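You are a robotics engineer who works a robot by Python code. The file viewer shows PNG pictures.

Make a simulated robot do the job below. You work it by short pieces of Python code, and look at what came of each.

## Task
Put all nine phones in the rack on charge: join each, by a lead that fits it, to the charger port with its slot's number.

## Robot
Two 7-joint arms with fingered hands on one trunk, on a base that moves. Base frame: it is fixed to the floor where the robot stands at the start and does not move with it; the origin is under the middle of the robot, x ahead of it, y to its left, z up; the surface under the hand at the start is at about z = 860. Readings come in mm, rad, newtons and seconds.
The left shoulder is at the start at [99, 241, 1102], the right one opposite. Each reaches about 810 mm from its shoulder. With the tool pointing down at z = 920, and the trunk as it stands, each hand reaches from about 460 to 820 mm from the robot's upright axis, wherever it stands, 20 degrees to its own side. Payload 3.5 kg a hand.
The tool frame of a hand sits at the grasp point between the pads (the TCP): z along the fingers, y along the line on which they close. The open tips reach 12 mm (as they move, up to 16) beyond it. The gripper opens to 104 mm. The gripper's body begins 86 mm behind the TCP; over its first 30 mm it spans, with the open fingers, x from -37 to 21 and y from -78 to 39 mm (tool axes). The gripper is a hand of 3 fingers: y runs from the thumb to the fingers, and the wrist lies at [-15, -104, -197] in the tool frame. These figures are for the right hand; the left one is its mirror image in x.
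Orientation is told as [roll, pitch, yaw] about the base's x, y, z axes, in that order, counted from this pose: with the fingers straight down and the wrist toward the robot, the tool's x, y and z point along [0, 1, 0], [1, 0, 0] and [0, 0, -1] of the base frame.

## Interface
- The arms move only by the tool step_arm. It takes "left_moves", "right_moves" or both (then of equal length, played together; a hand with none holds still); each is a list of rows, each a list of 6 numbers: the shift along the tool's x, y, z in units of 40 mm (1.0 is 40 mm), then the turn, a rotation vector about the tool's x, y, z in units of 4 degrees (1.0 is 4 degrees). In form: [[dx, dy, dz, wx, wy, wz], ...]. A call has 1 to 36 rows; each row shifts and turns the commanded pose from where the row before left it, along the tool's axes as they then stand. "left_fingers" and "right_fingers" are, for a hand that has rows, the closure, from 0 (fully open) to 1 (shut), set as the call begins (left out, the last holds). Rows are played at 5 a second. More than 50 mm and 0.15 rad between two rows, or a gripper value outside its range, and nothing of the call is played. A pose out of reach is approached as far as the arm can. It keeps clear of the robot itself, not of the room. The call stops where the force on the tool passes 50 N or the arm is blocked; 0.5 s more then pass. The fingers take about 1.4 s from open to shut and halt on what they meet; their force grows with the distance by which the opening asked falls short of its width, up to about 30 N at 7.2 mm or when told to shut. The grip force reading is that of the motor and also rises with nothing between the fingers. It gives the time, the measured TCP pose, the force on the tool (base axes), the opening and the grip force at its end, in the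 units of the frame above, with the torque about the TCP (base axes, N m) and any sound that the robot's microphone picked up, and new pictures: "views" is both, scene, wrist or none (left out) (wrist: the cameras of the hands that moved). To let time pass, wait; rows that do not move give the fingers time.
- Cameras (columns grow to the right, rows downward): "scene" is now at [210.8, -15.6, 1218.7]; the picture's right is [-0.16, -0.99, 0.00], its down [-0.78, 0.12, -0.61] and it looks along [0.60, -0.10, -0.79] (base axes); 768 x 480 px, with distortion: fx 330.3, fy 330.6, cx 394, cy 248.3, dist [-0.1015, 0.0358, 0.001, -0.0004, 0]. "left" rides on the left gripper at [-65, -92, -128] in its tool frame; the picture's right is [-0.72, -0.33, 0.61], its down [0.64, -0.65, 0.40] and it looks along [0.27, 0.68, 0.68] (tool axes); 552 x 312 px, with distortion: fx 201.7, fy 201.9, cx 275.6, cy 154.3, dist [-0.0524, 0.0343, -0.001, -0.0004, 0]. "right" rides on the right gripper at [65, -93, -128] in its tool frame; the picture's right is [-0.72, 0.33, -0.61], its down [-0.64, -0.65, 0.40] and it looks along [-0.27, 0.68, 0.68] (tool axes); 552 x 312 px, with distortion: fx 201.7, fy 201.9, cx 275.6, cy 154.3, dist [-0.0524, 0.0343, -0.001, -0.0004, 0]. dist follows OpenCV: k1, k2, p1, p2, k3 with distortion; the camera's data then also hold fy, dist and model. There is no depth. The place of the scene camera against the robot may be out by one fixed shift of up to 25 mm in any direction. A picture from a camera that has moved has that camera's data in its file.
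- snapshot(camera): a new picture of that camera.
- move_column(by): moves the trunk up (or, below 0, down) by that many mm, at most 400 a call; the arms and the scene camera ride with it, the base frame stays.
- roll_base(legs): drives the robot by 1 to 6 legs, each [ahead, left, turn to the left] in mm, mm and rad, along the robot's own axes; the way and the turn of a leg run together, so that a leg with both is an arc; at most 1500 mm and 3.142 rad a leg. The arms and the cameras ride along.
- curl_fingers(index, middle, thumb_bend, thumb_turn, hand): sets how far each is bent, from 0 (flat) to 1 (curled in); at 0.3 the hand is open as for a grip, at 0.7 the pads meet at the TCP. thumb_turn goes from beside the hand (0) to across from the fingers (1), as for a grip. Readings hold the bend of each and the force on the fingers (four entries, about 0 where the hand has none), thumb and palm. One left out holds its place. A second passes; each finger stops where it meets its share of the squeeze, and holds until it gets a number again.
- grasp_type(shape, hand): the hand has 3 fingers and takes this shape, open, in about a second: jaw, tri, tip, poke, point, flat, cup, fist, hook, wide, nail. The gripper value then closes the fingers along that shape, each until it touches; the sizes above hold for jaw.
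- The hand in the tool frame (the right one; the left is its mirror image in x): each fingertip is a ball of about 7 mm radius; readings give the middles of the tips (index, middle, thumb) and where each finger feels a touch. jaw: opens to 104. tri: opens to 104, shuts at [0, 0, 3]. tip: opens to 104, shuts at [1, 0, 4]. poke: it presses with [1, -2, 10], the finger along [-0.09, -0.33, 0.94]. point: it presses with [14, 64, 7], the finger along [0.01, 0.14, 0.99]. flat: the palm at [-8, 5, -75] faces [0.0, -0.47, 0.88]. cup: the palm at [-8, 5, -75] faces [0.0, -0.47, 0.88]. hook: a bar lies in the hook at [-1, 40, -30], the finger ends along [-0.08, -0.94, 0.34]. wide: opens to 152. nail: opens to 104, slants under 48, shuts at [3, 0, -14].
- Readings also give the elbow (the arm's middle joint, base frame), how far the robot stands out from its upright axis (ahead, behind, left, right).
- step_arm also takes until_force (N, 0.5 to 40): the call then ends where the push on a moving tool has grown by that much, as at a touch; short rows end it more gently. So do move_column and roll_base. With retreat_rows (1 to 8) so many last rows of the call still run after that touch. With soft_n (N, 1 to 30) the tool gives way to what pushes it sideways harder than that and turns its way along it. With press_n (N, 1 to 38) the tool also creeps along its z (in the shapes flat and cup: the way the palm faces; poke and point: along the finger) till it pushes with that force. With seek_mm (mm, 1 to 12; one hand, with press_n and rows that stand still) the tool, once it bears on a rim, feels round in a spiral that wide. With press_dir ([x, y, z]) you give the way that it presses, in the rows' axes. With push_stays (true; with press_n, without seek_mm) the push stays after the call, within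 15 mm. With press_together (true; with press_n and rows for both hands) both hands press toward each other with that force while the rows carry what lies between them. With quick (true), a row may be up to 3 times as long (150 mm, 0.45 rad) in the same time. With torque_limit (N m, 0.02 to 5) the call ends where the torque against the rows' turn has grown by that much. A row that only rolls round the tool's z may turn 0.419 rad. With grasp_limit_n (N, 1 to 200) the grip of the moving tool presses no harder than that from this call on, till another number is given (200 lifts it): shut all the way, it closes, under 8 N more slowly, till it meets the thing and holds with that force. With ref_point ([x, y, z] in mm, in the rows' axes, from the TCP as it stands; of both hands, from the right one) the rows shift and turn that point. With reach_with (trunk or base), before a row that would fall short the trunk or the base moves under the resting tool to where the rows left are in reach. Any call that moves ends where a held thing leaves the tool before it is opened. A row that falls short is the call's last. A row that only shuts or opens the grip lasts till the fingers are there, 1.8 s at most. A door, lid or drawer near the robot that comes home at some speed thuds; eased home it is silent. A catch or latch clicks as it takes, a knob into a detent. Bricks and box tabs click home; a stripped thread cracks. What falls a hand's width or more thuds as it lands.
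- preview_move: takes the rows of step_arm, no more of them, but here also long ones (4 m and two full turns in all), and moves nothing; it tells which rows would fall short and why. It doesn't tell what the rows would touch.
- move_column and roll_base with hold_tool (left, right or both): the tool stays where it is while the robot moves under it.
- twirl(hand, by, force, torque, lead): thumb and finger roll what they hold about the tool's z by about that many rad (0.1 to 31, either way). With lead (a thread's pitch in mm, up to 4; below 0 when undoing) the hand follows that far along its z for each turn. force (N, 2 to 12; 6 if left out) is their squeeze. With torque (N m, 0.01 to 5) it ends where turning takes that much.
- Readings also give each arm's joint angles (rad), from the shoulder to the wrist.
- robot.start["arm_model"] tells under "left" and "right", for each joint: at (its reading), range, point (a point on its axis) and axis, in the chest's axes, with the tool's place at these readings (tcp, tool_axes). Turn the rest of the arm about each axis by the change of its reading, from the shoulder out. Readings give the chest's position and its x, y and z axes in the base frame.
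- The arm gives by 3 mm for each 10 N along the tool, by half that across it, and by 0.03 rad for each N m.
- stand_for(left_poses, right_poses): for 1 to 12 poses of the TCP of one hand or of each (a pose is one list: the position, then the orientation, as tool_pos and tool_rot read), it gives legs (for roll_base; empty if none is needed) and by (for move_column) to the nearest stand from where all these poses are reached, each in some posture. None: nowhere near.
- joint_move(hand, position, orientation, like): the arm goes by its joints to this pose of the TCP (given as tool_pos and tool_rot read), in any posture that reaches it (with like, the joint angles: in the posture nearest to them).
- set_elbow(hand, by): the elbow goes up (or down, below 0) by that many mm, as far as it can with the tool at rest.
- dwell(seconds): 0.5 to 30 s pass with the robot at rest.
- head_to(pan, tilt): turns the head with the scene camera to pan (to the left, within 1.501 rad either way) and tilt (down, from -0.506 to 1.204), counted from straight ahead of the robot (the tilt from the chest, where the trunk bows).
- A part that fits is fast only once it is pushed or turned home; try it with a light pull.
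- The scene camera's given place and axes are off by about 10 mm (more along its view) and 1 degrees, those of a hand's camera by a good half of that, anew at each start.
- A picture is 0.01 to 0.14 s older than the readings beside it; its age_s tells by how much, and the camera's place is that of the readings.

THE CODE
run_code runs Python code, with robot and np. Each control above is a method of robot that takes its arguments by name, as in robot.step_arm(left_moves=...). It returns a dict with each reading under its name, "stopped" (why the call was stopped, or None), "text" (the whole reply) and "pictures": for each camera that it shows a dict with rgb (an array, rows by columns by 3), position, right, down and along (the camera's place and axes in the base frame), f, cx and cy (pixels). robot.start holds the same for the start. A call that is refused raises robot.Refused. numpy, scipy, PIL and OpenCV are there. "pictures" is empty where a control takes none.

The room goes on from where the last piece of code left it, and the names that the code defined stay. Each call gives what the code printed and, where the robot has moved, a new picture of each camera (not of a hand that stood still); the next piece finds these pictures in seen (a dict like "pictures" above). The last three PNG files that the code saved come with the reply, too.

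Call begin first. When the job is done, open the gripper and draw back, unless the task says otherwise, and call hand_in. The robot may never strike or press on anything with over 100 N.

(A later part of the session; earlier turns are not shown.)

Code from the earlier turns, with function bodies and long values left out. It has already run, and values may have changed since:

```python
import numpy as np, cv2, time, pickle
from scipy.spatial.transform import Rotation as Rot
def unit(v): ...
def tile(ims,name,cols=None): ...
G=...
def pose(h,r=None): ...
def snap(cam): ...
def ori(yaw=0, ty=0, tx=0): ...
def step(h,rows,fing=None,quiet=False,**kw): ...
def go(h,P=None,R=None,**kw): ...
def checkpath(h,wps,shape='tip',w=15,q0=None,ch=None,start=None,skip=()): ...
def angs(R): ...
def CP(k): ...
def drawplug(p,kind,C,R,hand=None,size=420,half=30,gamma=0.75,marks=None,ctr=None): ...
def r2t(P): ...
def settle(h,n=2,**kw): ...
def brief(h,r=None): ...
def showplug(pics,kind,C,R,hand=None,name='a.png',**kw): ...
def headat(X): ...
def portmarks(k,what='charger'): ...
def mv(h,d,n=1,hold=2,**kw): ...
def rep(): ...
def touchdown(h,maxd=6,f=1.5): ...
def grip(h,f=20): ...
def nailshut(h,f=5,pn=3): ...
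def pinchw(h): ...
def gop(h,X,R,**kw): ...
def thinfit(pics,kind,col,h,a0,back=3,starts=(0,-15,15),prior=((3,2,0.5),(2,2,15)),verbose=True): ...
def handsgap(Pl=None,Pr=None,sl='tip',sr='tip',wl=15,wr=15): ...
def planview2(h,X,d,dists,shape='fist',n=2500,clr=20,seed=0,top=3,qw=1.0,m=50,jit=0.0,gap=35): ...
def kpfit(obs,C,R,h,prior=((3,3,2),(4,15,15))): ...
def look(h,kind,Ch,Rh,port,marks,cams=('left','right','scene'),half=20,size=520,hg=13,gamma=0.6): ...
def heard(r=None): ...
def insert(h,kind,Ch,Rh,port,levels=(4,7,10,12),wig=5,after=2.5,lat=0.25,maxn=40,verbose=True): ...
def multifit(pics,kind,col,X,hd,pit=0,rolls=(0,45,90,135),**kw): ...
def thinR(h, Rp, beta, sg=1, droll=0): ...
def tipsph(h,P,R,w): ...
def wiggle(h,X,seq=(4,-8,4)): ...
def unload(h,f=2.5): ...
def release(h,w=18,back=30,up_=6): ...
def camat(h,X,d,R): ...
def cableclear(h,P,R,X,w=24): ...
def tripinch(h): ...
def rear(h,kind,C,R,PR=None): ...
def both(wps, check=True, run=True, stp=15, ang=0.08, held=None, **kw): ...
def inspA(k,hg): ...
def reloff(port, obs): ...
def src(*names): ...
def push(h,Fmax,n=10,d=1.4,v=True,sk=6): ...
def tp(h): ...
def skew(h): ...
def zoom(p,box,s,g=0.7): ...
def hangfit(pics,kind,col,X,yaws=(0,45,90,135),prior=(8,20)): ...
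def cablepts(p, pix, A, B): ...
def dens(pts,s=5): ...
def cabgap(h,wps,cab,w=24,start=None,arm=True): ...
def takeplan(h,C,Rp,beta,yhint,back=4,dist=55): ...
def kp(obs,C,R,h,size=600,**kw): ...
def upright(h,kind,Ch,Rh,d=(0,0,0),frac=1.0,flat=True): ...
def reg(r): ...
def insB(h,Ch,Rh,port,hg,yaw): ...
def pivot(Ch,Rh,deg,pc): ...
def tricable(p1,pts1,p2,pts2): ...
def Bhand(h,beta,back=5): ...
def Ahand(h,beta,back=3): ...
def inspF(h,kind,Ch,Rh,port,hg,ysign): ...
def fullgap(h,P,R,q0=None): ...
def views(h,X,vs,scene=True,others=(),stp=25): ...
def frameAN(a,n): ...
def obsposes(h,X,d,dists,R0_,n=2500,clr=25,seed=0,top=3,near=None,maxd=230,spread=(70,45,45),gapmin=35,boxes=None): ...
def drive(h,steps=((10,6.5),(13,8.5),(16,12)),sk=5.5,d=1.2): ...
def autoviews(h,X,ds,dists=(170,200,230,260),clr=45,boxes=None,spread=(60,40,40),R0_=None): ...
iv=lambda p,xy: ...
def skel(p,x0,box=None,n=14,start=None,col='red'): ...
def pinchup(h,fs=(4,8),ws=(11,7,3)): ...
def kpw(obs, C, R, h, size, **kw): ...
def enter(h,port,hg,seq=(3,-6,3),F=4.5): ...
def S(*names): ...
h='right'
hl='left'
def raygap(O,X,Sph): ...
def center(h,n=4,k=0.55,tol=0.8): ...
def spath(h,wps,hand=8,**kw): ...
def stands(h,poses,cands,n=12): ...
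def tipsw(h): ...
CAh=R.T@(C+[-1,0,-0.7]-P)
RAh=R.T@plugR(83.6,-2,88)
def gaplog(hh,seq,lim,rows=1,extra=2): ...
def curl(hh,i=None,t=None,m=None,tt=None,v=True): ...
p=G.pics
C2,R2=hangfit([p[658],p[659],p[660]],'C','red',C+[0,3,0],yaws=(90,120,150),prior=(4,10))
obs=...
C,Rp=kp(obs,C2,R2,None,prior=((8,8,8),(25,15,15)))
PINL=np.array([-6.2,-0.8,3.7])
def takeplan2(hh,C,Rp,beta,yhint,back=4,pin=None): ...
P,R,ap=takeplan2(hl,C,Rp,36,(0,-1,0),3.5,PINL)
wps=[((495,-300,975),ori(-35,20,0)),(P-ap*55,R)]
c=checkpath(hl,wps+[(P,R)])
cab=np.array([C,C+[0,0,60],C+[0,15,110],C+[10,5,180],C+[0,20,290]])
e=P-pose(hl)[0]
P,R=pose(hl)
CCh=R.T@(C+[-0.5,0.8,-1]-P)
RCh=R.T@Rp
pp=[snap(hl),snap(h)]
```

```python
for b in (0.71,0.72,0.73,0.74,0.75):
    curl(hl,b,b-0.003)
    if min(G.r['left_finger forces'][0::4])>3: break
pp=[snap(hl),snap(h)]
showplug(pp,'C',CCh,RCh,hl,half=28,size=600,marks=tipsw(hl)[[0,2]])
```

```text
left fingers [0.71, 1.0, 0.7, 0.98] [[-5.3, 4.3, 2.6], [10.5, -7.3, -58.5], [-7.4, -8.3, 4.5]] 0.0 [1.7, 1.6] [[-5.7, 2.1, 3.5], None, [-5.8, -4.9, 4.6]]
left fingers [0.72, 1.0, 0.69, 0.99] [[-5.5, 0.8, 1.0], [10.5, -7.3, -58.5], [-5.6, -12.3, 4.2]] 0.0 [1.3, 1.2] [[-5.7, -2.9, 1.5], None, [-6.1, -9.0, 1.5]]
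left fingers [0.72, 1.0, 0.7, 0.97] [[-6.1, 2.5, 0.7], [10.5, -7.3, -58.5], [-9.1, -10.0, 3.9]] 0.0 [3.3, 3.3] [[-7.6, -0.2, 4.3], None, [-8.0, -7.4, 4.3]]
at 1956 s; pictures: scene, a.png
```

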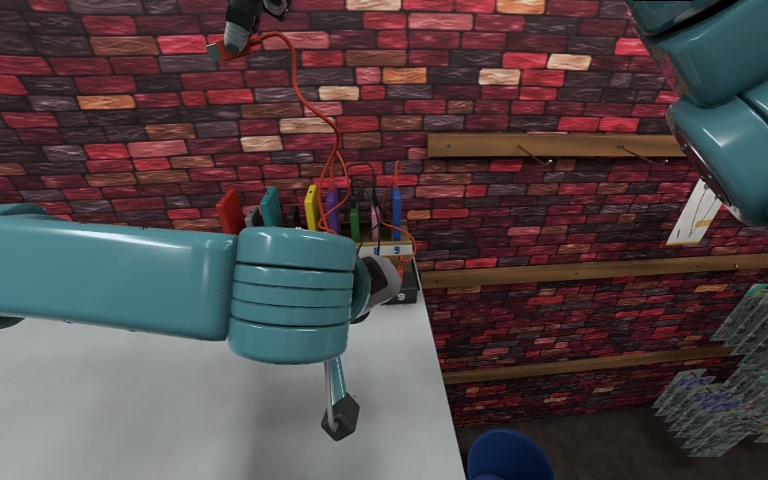

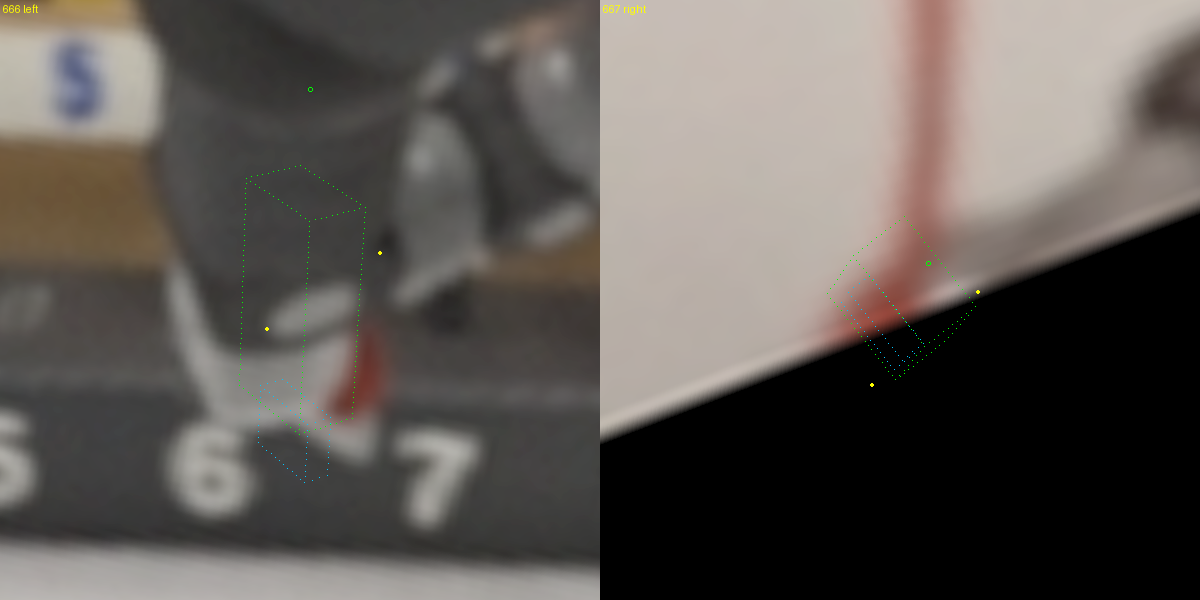

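```python
curl(hl,0.70,0.695)
for hh in ('left','right'):
    last=None; out=[]
    for q in G.pics:
        t=q['tips'][hh]; g=t[0,1]-t[2,1]
        if g<21.5 and (last is None or np.abs(t[[0,2]]-last).max()>1.6): out.append(f"{q['id']}:{t[0].tolist()}{t[2].tolist()}".replace(' ','')); last=t[[0,2]]
    print(hh,' '.join(out))
```

```text
left fingers [0.7, 1.0, 0.68, 0.99] [[-6.0, 7.1, 3.5], [10.5, -7.3, -58.5], [-6.0, -10.9, 2.7]] 2.0 [0.1, 0.0] None
left 13:[-5.1,-6.6,-57.9][-20.1,17.9,-18.5] 58:[-1.5,7.5,4.3][-0.1,-8.3,3.3] 84:[-1.2,8.1,4.3][0.4,-8.1,1.4] 91:[-0.4,7.5,1.9][-0.4,-9.0,2.4] 133:[-5.3,-5.2,-58.3][-20.5,18.4,-19.0] 198:[-1.8,5.9,5.1][-3.2,-9.5,3.1] 199:[-0.4,5.8,3.8][0.5,-11.2,2.6] 247:[-1.2,5.9,4.2][0.8,-9.2,3.1] 322:[-0.8,7.3,3.7][-1.1,-9.6,1.9] 337:[-2.2,2.0,4.0][3.0,-3.7,1.7] 343:[-3.9,-11.8,-1.9][6.0,6.2,-1.5] 346:[-2.6,-4.9,1.9][7.5,1.3,-0.1] 366:[-2.1,2.4,4.1][0.5,-6.0,4.3] 373:[-0.8,3.0,3.8][-0.2,-8.1,2.5] 408:[-1.7,1.1,4.2][6.4,-1.3,0.7] 419:[-1.7,2.4,4.7][0.8,-8.1,3.7] 435:[-2.0,8.1,4.3][-0.3,-9.7,2.8] 450:[-0.2,9.8,4.0][-0.2,-8.4,2.0] 455:[-1.8,7.3,3.8][-2.4,-10.3,3.4] 461:[-1.8,7.3,3.8][1.6,-10.1,2.9] 468:[-0.8,8.1,4.5][-0.1,-9.0,1.4] 485:[-1.4,6.4,4.9][2.0,-9.8,3.2] 487:[-1.4,6.4,4.9][2.4,-12.0,3.3] 489:[-3.5,5.9,4.6][0.6,-10.9,3.0] 491:[-5.3,6.5,5.4][-0.7,-11.3,3.3] 530:[-5.3,6.5,5.4][-2.7,-10.2,3.4] 554:[-5.3,6.5,5.4][-1.0,-10.8,2.5] 557:[-1.2,6.6,5.4][2.5,-10.0,3.2] 560:[-1.2,6.6,5.4][0.8,-9.5,3.8] 606:[-0.9,10.0,4.3][0.1,-10.9,3.1] 653:[-3.5,-1.2,3.2][5.8,-4.1,2.4] 664:[-5.9,6.9,4.2][-7.9,-10.2,3.1] 666:[-6.1,2.5,0.7][-9.1,-10.0,3.9]
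right 6:[6.1,-5.2,-58.0][19.9,18.2,-18.8] 102:[1.4,5.7,4.5][0.0,-7.4,3.5] 104:[2.8,4.1,4.8][-0.2,-4.8,2.3] 114:[4.2,3.2,-14.4][2.5,-8.2,-15.5] 121:[1.6,8.6,4.3][0.9,-11.3,3.3] 123:[1.9,6.7,3.8][2.1,-10.4,2.9] 128:[1.9,6.7,3.8][1.0,-9.9,1.2] 140:[1.5,4.4,4.5][-4.7,-6.5,0.0] 143:[1.2,5.0,3.9][-5.0,-7.8,1.7] 146:[1.2,5.0,3.9][-6.9,-6.7,2.8] 149:[1.1,5.0,3.4][-3.3,-10.9,4.0] 152:[2.3,1.8,3.7][-9.6,-8.9,3.6] 155:[3.0,0.5,3.5][-7.8,-9.1,3.0] 168:[1.3,8.1,4.4][0.3,-11.6,3.2] 175:[3.0,5.9,3.7][0.7,-8.9,1.7] 176:[3.0,5.9,3.7][3.2,-10.3,1.9] 180:[1.5,6.8,3.7][1.5,-7.2,2.1] 183:[0.9,5.7,3.4][-0.3,-8.9,1.4] 186:[0.9,5.7,3.4][1.6,-8.9,2.0] 218:[11.5,4.2,4.6][-0.8,-5.7,2.5] 228:[1.6,3.6,3.8][-0.1,-7.0,3.4] 236:[1.2,9.3,5.1][0.0,-9.2,2.7] 257:[2.3,8.1,3.7][-4.0,-9.4,3.9] 261:[1.8,8.1,5.4][-3.4,-9.8,3.1] 269:[2.5,7.5,4.3][-9.3,-8.2,1.9] 271:[1.7,7.3,4.3][-7.3,-9.2,3.4] 273:[0.7,8.3,4.6][-4.4,-10.4,3.3] 280:[1.1,13.4,3.9][-0.1,-7.0,2.6] 284:[1.1,11.6,5.0][-3.2,-5.0,1.9] 302:[0.7,10.3,4.1][1.4,-9.9,2.9] 333:[0.6,8.6,3.8][1.4,-10.4,3.3] 343:[3.5,3.7,3.8][0.1,-4.8,1.8] 356:[2.4,-5.8,1.3][-7.9,4.1,-0.6] 387:[4.3,7.0,4.0][-0.8,-9.7,1.6] 389:[0.2,11.7,5.2][2.0,-7.3,1.6] 391:[1.8,7.8,4.3][0.1,-9.4,2.9] 402:[2.2,8.1,5.1][1.4,-7.7,3.6] 404:[1.2,8.7,5.7][0.9,-9.5,3.2] 405:[1.1,7.9,5.6][-1.3,-8.7,2.9] 408:[2.8,8.0,3.9][1.3,-10.1,3.2] 428:[1.9,7.6,4.0][-0.7,-9.1,3.1] 437:[2.3,7.9,3.9][1.6,-9.5,4.2] 447:[0.5,6.9,4.6][-0.1,-8.5,2.7] 448:[1.1,8.9,4.8][-0.1,-8.5,2.7] 452:[2.0,7.5,3.1][0.7,-9.2,1.8] 458:[1.2,9.9,4.0][-0.3,-11.3,2.5] 507:[1.8,5.1,4.5][-0.5,-5.0,2.6] 513:[0.5,9.0,2.5][0.0,-9.4,1.6] 584:[1.2,10.2,3.1][-4.3,-5.5,0.6] 610:[1.2,10.0,3.6][0.0,-11.1,2.4] 632:[0.6,7.6,3.4][-0.3,-9.3,2.0] 639:[0.6,7.6,3.4][1.4,-9.2,2.1]
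at 1957 s; pictures: scene
```

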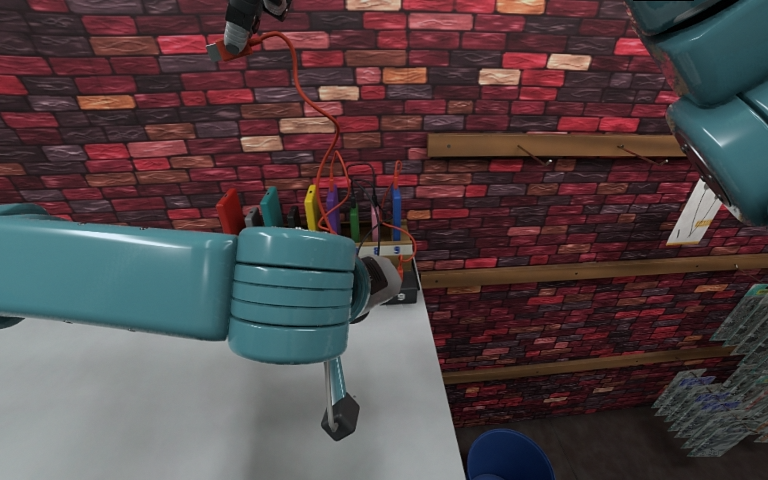

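```python
curl(hl,0.67,0.67,v=False); curl(hl,0.62,0.62,v=False)
go(hl,pose(hl)[0]-ap*70,stp=10,quiet=True)
reg(robot.grasp_type(shape='tip',hand=hl)); step(hl,[[0]*6]*2,fing=1-20/103.,quiet=True); tp(hl)
pp=views(hl,C,[((-85,5,105),ori(-5,0,15)),((-70,45,115),ori(-30,0,10))])
G.shift={}; showplug(pp,'C',C,Rp,None,half=25,size=600)
```

```text
left tip [0.66, 0.93, 0.62, 1.0] [[-1.3, 12.8, 2.4], [9.3, -3.0, -47.4], [0.3, -15.0, 1.5]] 20.7 [0.0, 0.0] None
view [ 528. -299.  915.] cable 37.4 gap (95.7, np.float64(0.2)) (49.0, 'table', 28) 0.0 True
view [ 573. -297.  931.] cable 43.8 gap (90.2, np.float64(0.0)) (54.7, 'table', 28) 0.0 True
at 1977 s; pictures: scene, left, a.png
```

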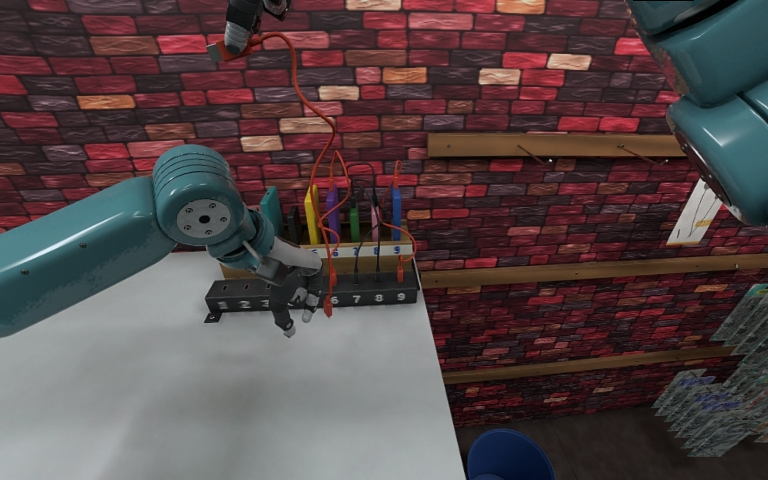

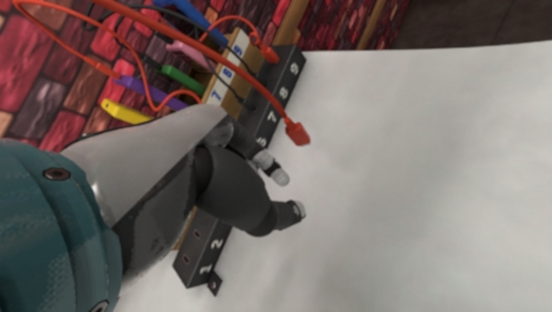

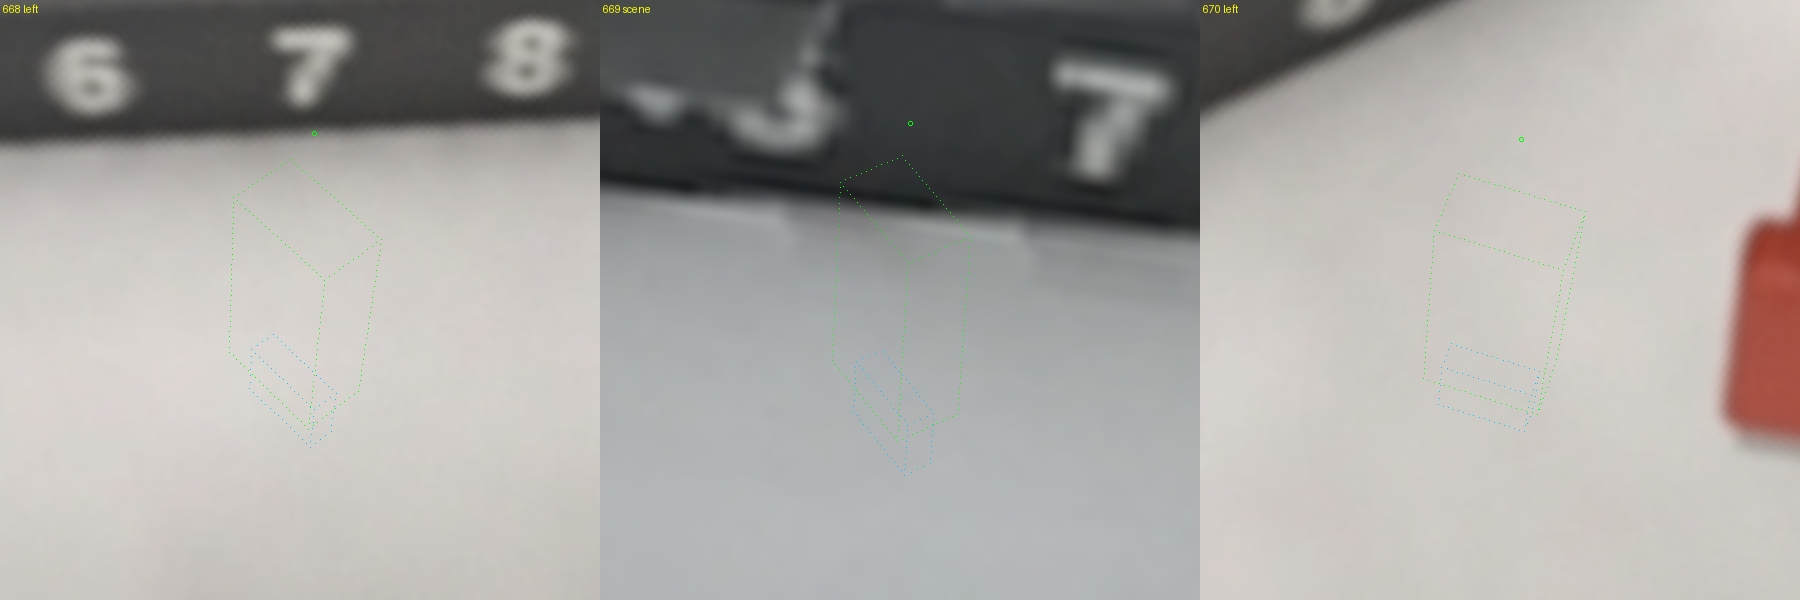

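```python
go(hl,pose(hl)[0]+[-12,22,0],stp=8,quiet=True); reg(robot.dwell(seconds=12.))
p1=snap(hl); s1=snap('scene'); reg(robot.dwell(seconds=0.5)); p2=snap(hl); s2=snap('scene')
showplug([p1,s1,p2,s2],'C',C,Rp,None,half=35,size=480)
```

```text
at 1995 s; pictures: scene, left, a.png
```

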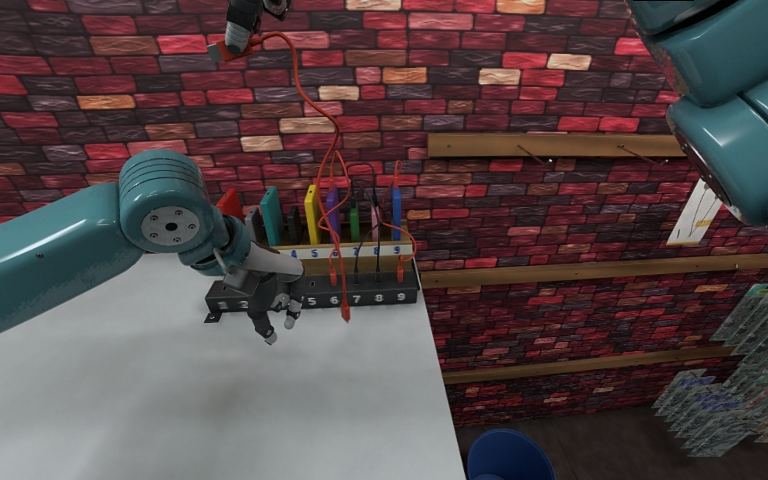

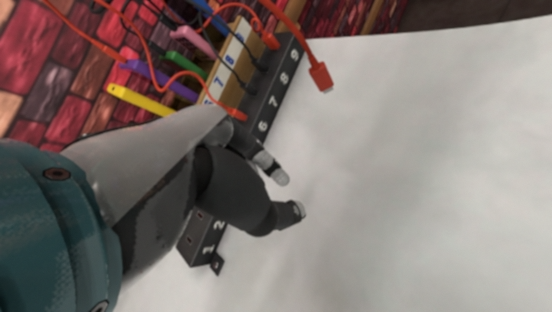

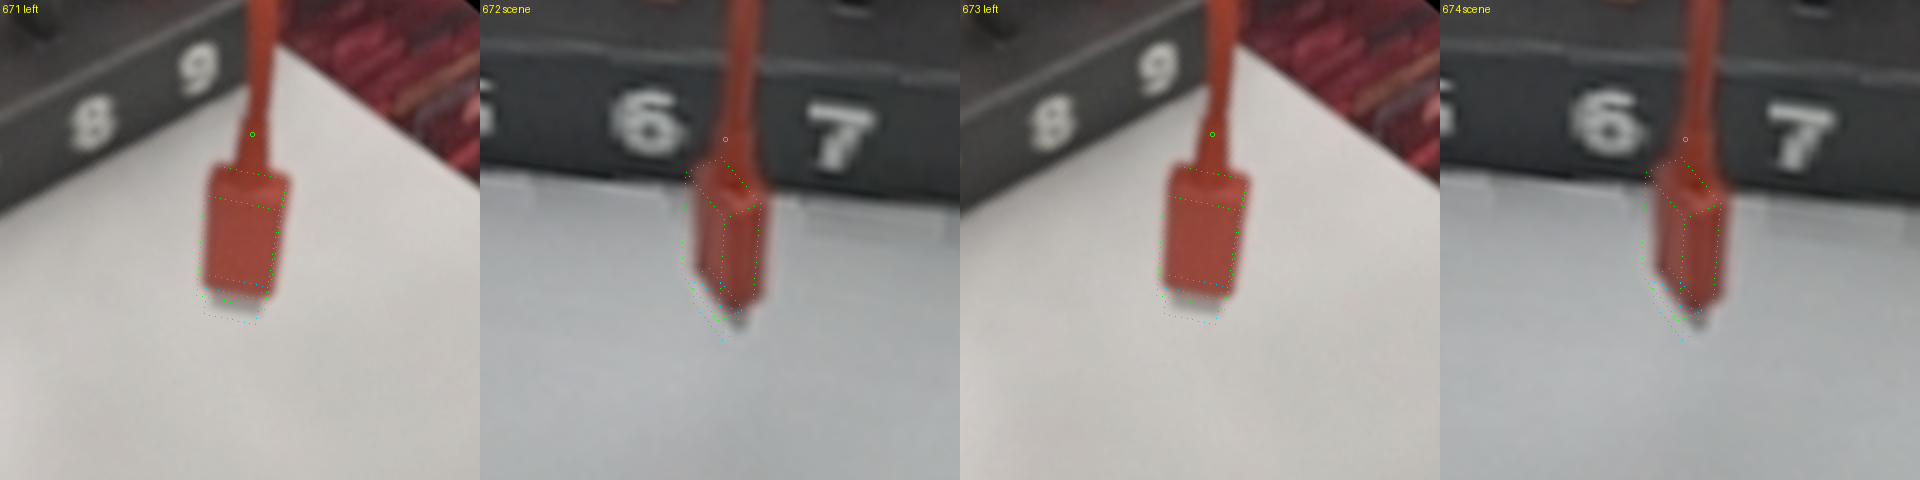

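```python
C=C+[0.7,-1.75,1.0]
P,R,ap=takeplan2(hl,C,Rp,36,(0,-1,0),3.5,np.array([-0.7,-0.5,3.6]))
wps=[((490,-260,965),ori(-40,25,0)),((470,-330,975),ori(-51,38,0)),(P-ap*70,R)]
cab=np.array([C,C+[0,0,60],C+[0,15,110],C+[10,5,180],C+[0,20,290]]); print(cabgap(hl,wps+[(P,R)],cab,w=20))
spath(hl,wps,stp=18); settle(hl,3)
go(hl,P-ap*12,R,stp=8,quiet=True); settle(hl,2); mv(hl,P-pose(hl)[0],n=3,hold=4); e=P-pose(hl)[0]
if np.linalg.norm(e)>1.2: mv(hl,e*0.7,hold=3)
print(brief(hl),pose(hl)[0]-P); print('tips in plug frame',((tipsw(hl)[[0,2]]-C)@Rp).round(1))
pp=[snap(hl),snap(h)]
showplug(pp,'C',C,Rp,None,half=28,size=600,marks=tipsw(hl)[[0,2]])
```

```text
[(42.6, 6), (59.6, 40), (51.4, 46), (7.5, 47)]
t1998 l P[ 498.8 -412.   973.6] F[-0.  -0.6  0.5] w21.1 ff(0.0, 0.0, 0.1) err 3.1 mm 0.3 deg
t2004 l P[ 551.3 -365.7  974.9] F[ 0.2 -0.4  0.5] w21.1 ff(0.0, 0.1, 0.0) [-0.29  0.42 -0.29]
tips in plug frame [[ -3.6  -0.7 -16.1]
 [ -4.2  -0.4  17.9]]
at 2004 s; pictures: scene, left, a.png
```

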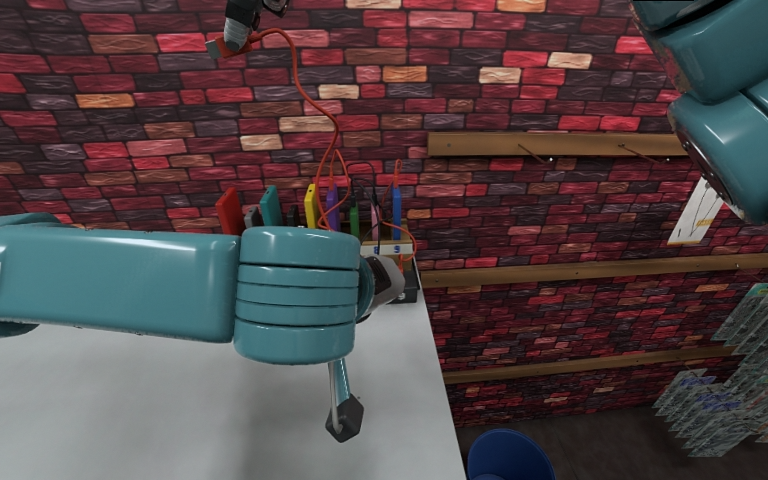

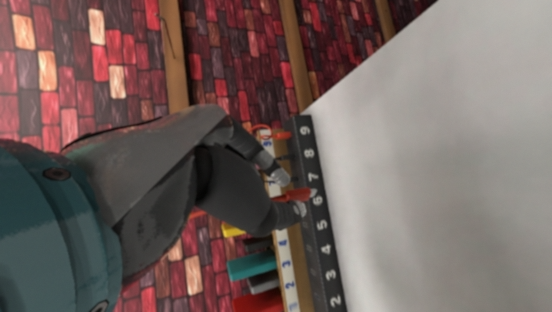

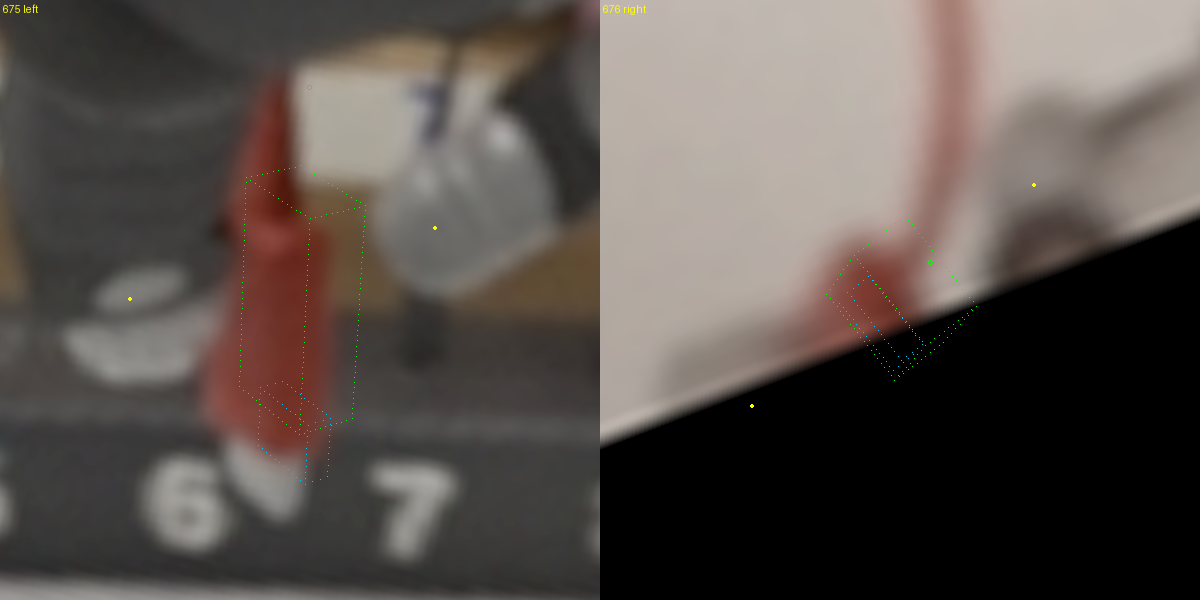

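```python
C=C+[0.3,2.6,-2.5]; mv(hl,(0.5,2.3,-2.3),hold=4)
def stepw(hh,w,lim=4,rows=3):
    step(hh,[[0]*6]*rows,fing=1-w/103.,grasp_limit_n=lim,quiet=True); t=np.array(G.r[hh+'_fingertips']); g=t[0,1]-t[2,1]
    print('w',w,'gap %.1f'%g,t[0],t[2],G.r[hh+'_grip_width'],G.r[hh+'_finger forces'][0::4],G.r.get(hh+'_touch')); return g
for w in (12,7,3): stepw(hl,w)
pp=[snap(hl),snap(h)]
showplug(pp,'C',C,Rp,None,half=28,size=600,marks=tipsw(hl)[[0,2]])
```

```text
w 12 gap 27.1 [-0.7 12.7  3.9] [  0.7 -14.4   3. ] 14.7 [0.1, 0.1] None
w 7 gap 15.6 [-1.1  7.1  3.1] [ 0.1 -8.5  2.4] 7.5 [1.5, 1.4] [[-0.6, 2.4, 3.6], None, [-0.8, -3.1, 2.2]]
w 3 gap 15.5 [-0.7  7.3  4.3] [-0.2 -8.2  2.4] 3.8 [2.3, 2.4] [[-0.9, 2.7, 3.7], None, [-1.2, -4.0, 2.9]]
at 2009 s; pictures: scene, left, a.png
```

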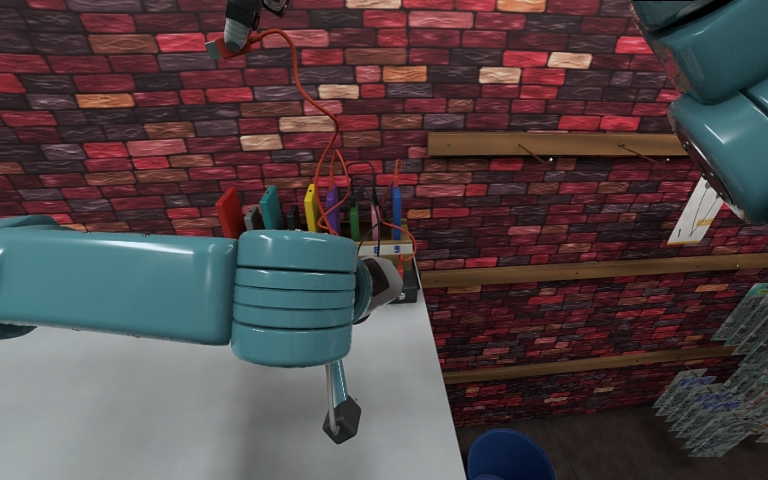

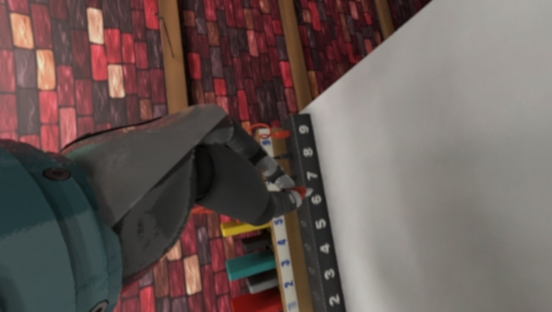

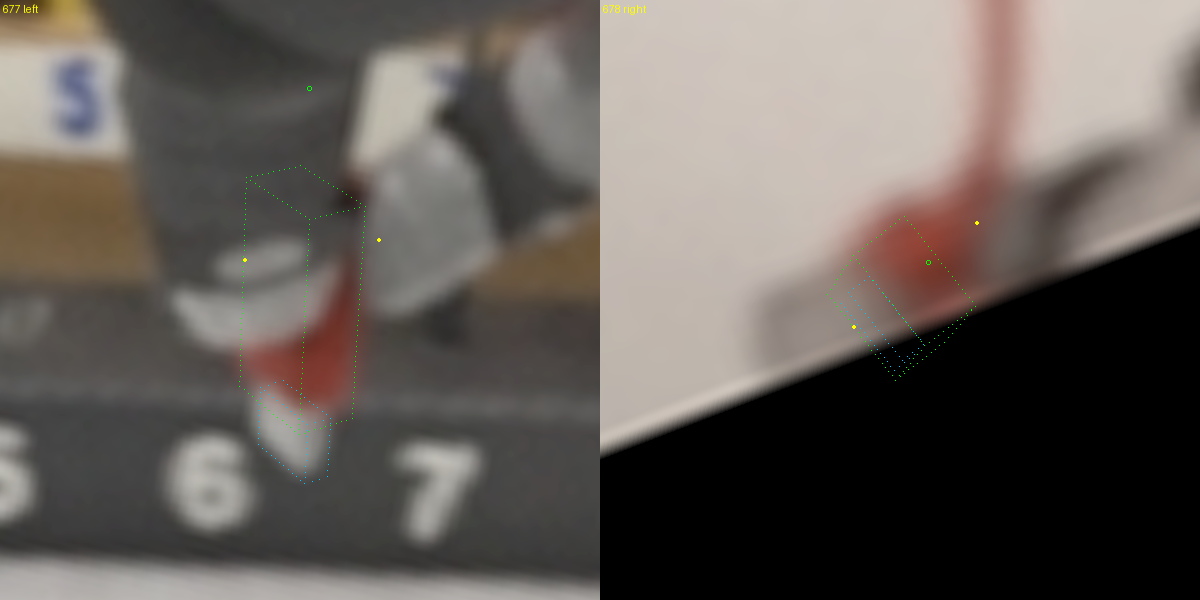

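```python
for lim in (4,6,8):
    g=stepw(hl,0,lim)
    if g<13 or abs(skew(hl))>2.6: print('halt'); break
P,R=pose(hl); CCh=R.T@(C+[1,0,1]-P); RCh=R.T@Rp
pp=[snap(hl),snap(h)]
showplug(pp,'C',CCh,RCh,hl,half=28,size=600,marks=tipsw(hl)[[0,2]])
```

```text
w 0 gap 15.2 [-0.7  7.3  4.3] [ 0.9 -7.9  3.1] 3.8 [2.4, 2.3] [[-0.9, 2.6, 3.8], None, [-1.0, -3.8, 3.3]]
w 0 gap 14.9 [-0.7  7.3  4.3] [ 0.  -7.6  2.4] 4.3 [4.2, 4.3] [[-1.1, 2.5, 3.2], None, [-0.6, -3.7, 1.8]]
w 0 gap 14.0 [-0.7  7.3  4.3] [-0.1 -6.7  2.1] 4.2 [6.3, 6.2] [[-1.0, 4.5, 3.7], None, [-1.0, -3.1, 1.5]]
at 2012 s; pictures: scene, a.png
```

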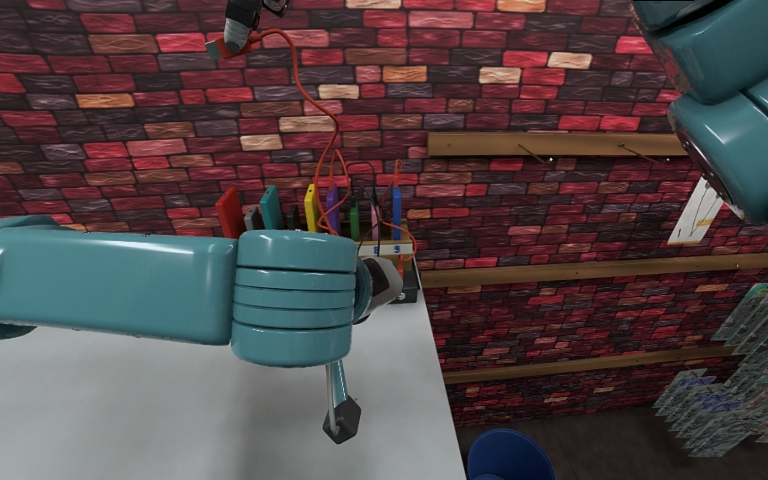

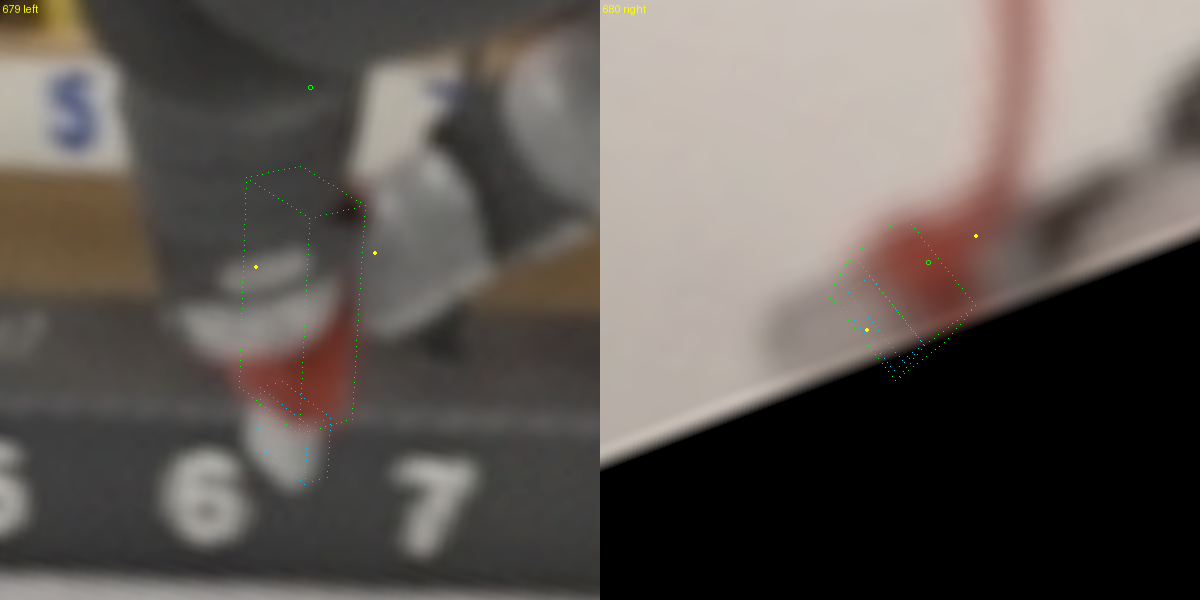

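```python
CCh=CCh+pose(hl)[1].T@[0,0.8,-0.5]
W=[(((600,-240,1030),ori(-65,38,0)),((560,-360,1230),ori(10,20,0))),
   (((670,-200,1110),ori(-80,35,0)),((560,-390,1100),ori(50,-15,0))),
   (((720,-230,1140),ori(-82,35,0)),((615,-330,1000),ori(85,-35,5)))]
rep=both(W,run=False)
if rep['gap']>12 and rep['err']<6:
    both(W,stp=12,ang=0.07); tp(h); tp(hl)
    headat((720,-300,980))
```

```text
{'gap': 87.5, 'len': 273, 'err': 0.1, 'clr': (117.1, 'charger', 28, 'right')}
{'gap': 87.4, 'len': 277, 'err': 0, 'clr': (117.1, 'charger', 28, 'right')}
t2021 l P[ 719.2 -229.5 1138.4] F[-0.3  0.1 -0.9] w2.6 ff(6.3, 0.0, 6.2) err 1.9
t2021 r P[ 615.8 -331.9  998.7] F[-0.   0.5  0.6] w5.2 ff(8.2, 0.0, 8.2) err 2.4
right tip [0.69, 1.0, 0.68, 1.0] [[1.2, 8.1, 3.1], [-7.7, -2.4, -57.7], [1.1, -9.1, 2.4]] 5.2 [8.2, 8.2] [[0.8, 4.0, 2.6], None, [0.5, -3.7, 2.9]]
left tip [0.7, 1.0, 0.69, 1.0] [[-2.4, 7.0, 3.9], [8.9, -2.9, -58.4], [-0.1, -6.7, 2.1]] 2.6 [6.3, 6.2] [[-1.0, 4.1, 3.2], None, [-1.0, -3.9, 2.7]]
at 2022 s; pictures: scene, right, left
```

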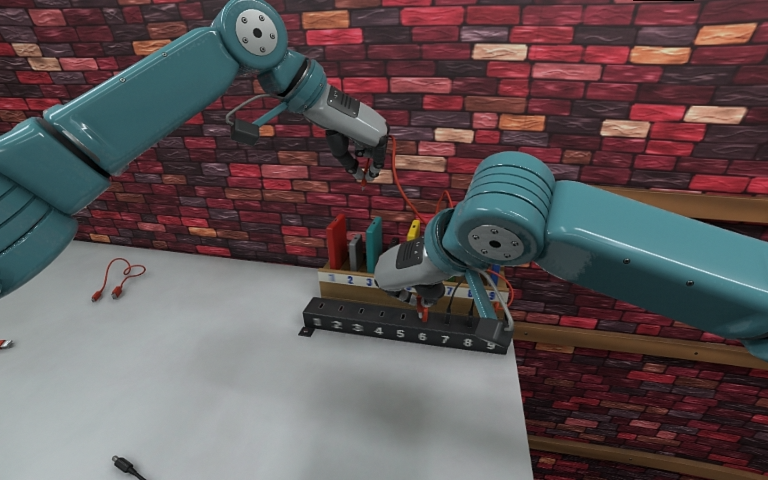

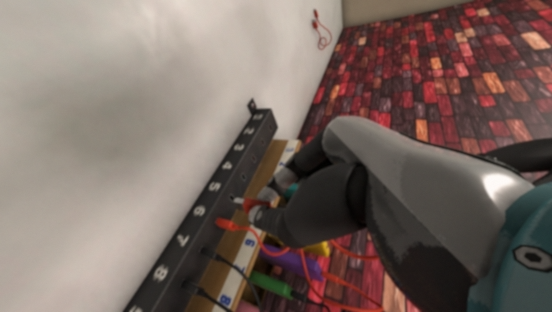

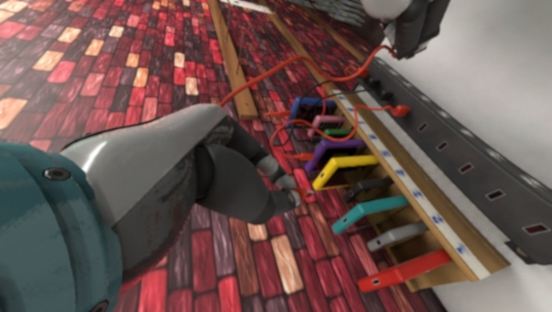

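```python
pA=[snap('scene'),snap(h)]
spath(h,[((625,-315,985),ori(112,-30,5))],stp=8,ang=0.07); settle(h,3)
pA+=[snap('scene'),snap(h),snap(hl)]
G.shift={}
use=[pA[0],pA[1],pA[2],pA[4]]
tile([drawplug(q,'A',CAh,RAh,h,half=22,size=490,gamma=0.7) for q in use],'a.png',4)
for q in use:
    P,R=q['tools'][h]; W_=R@RAh; print(q['id'],(W_.T@unit(P+R@CAh-q['position'])).round(2))
tile([drawplug(q,'C',CCh,RCh,hl,half=22,size=490,gamma=0.7) for q in (pA[0],pA[4])],'b.png',2)
```

```text
t2024 r P[ 626.8 -314.6  983.6] F[ 0.8 -0.5  0.9] w5.2 ff(8.1, 0.0, 8.2) err 2.3 mm 0.1 deg
682 [ 0.51 -0.82  0.26]
683 [ 0.38 -0.79  0.49]
684 [ 0.47 -0.88 -0.09]
686 [ 0.85 -0.16 -0.51]
at 2025 s; pictures: scene, right, a.png, b.png
```

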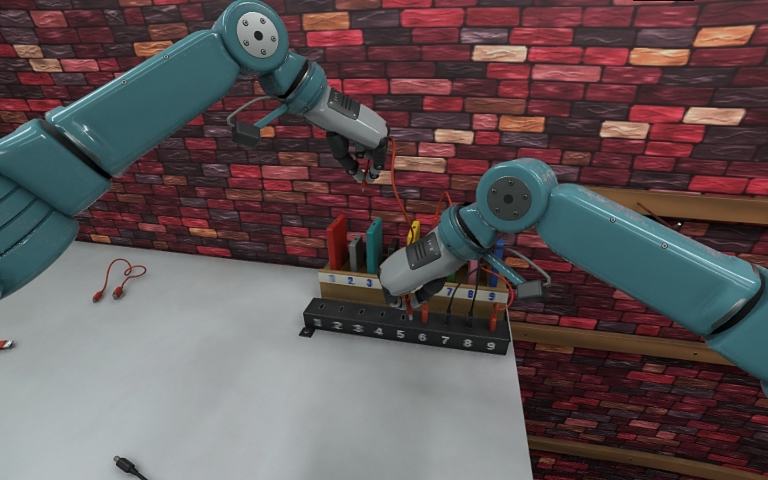

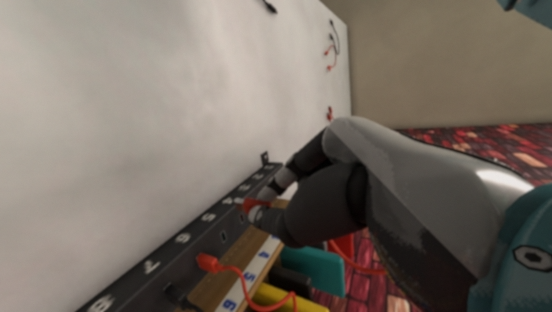

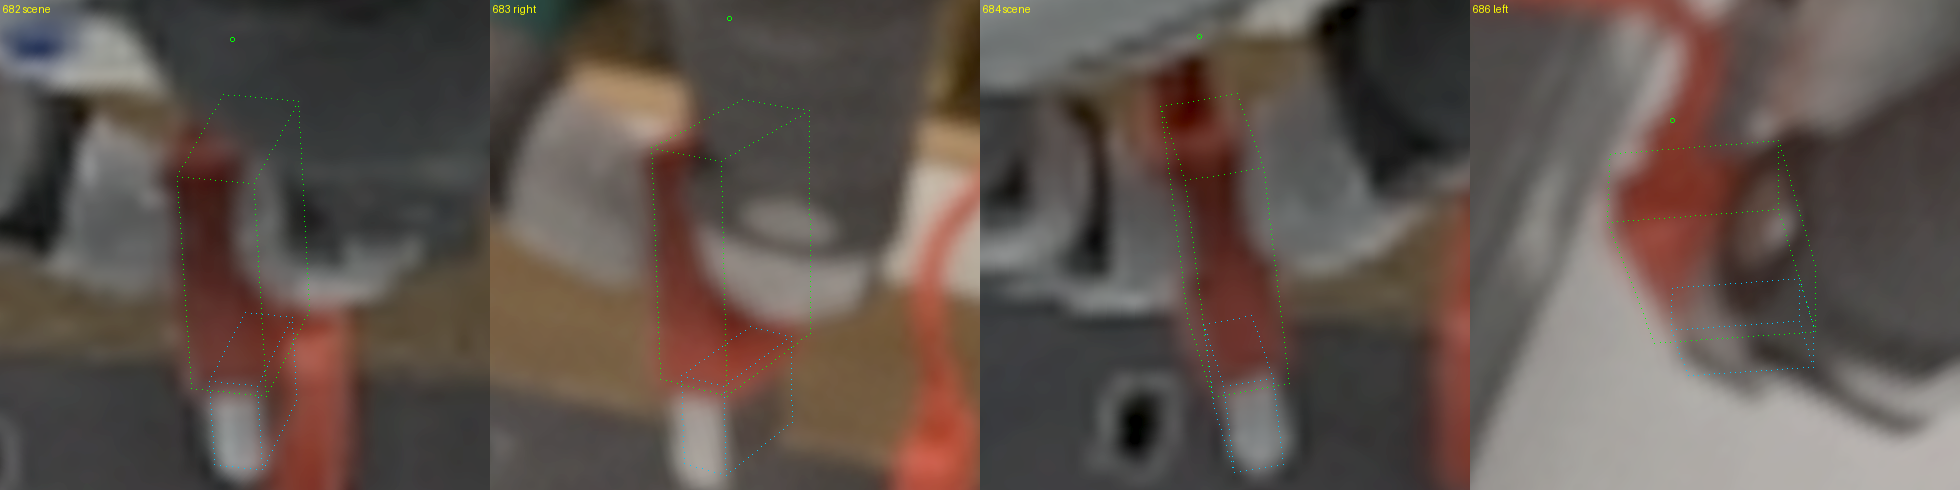

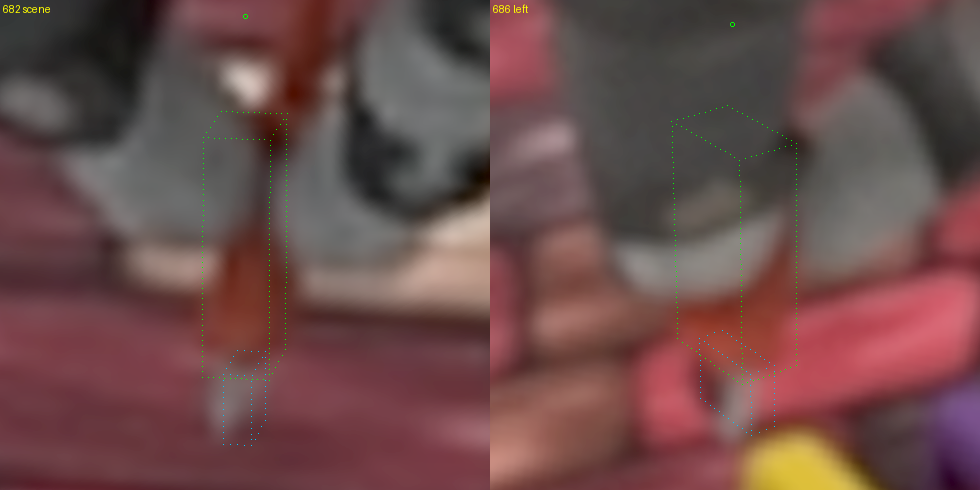

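```python
p=G.pics
obs=[(p[682],(240,478),(20,6,0)),(p[682],(228,395),(11,7.5,0)),(p[682],(205,178),(-11,7.5,0)),
(p[683],(210,483),(20,6,0)),(p[683],(203,398),(11,7.5,0)),(p[683],(157,155),(-11,7.5,3.5)),
(p[684],(282,472),(20,6,0)),(p[684],(270,385),(11,7.5,0)),(p[684],(225,168),(-11,7.5,0))]
CAh,RAh=kp(obs,CAh,RAh,h,size=490,prior=((2,2,2),(4,5,8)))
port=CP(5)+[0,0.8,0]
P,R=inspF(h,'A',CAh,RAh,port,5,1); print(P,angs(R))
W=[(((745,-235,1135),ori(-82,35,0)),(P+[-22,0,35],R)),(None,(P+[0,0,8],R))]
both(W,stp=8,ang=0.06)
mv(h,P-pose(h)[0],n=3,hold=3,until_force=3)
pp=look(h,'A',CAh,RAh,port,[m-CP(5)+port for m in portmarks(5)],size=600,hg=10,half=22)
```

```text
kp change [-88.9  78.6  -0.2  -9.4  -4.8 -20.8] rms 6.53 C [   3.1    0.5 -110.3] a [0.333, 0.103, 0.937]
world axes [[0.164, 0.086, -0.983], [-0.873, -0.45, -0.185], [-0.458, 0.889, 0.001]]
[ 738.39 -311.58  819.23] [ 85.16 -19.48   6.28]
{'gap': 111.0, 'len': 317, 'err': 30.4, 'clr': (-36.8, 'table', 28, 'right')}
Traceback (most recent call last):
  File "code313", line 9, in <module>
    both(W,stp=8,ang=0.06)
    ~~~~^^^^^^^^^^^^^^^^^^
AssertionError: unsafe
at 2025 s; pictures: none, as the robot has not moved
```

```python
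RAh=RAh@Rot.from_rotvec(np.radians([-9.4,-4.8,-20.8])).as_matrix().T; CAh=CAh-RAh@[-88.9,78.6,-0.2]; print(CAh,RAh[:,0])
_=[drawplug(q,'A',CAh,RAh,h,half=22,size=490,gamma=0.7) for q in use]
C1,R1=kp(obs,CAh,RAh,h,size=490,prior=((2,2,2),(4,5,8)))
assert np.linalg.norm(C1-CAh)<4; CAh,RAh=C1,R1
P,R=inspF(h,'A',CAh,RAh,port,5,1); print(P,angs(R))
W=[(((745,-235,1135),ori(-82,35,0)),(P+[-22,0,35],R)),(None,(P+[0,0,8],R))]
both(W,stp=8,ang=0.06)
mv(h,P-pose(h)[0],n=3,hold=3,until_force=3)
pp=look(h,'A',CAh,RAh,port,[m-CP(5)+port for m in portmarks(5)],size=600,hg=10,half=22)
```

```text
[ 0.35 -1.18  8.32] [0.64 0.   0.76]
kp change [ 0.7 -0.3  0.7 -0.3  2.9  3.7] rms 0.13 C [ 0.6 -0.5  9.1] a [0.692, -0.049, 0.72]
world axes [[-0.182, -0.195, -0.964], [-0.93, -0.285, 0.233], [-0.32, 0.939, -0.13]]
[ 694.19 -295.64  928.46] [ 88.58 -43.8   -3.86]
{'gap': 118.3, 'len': 214, 'err': 0.1, 'clr': (36.8, 'charger', 28, 'right')}
t2028 l P[ 744.3 -235.5 1135. ] F[-0.3  0.1 -0.7] w2.6 ff(6.2, 0.0, 6.2) err 0.8
t2028 r P[ 692.3 -296.5  937.3] F[ 0.5  0.2 -0.4] w5.2 ff(8.2, 0.0, 8.1) err 2.2
ids [687, 688, 689] tip-port [-0.15  1.69  4.13]
at 2029 s; pictures: scene, right, left, a.png
```

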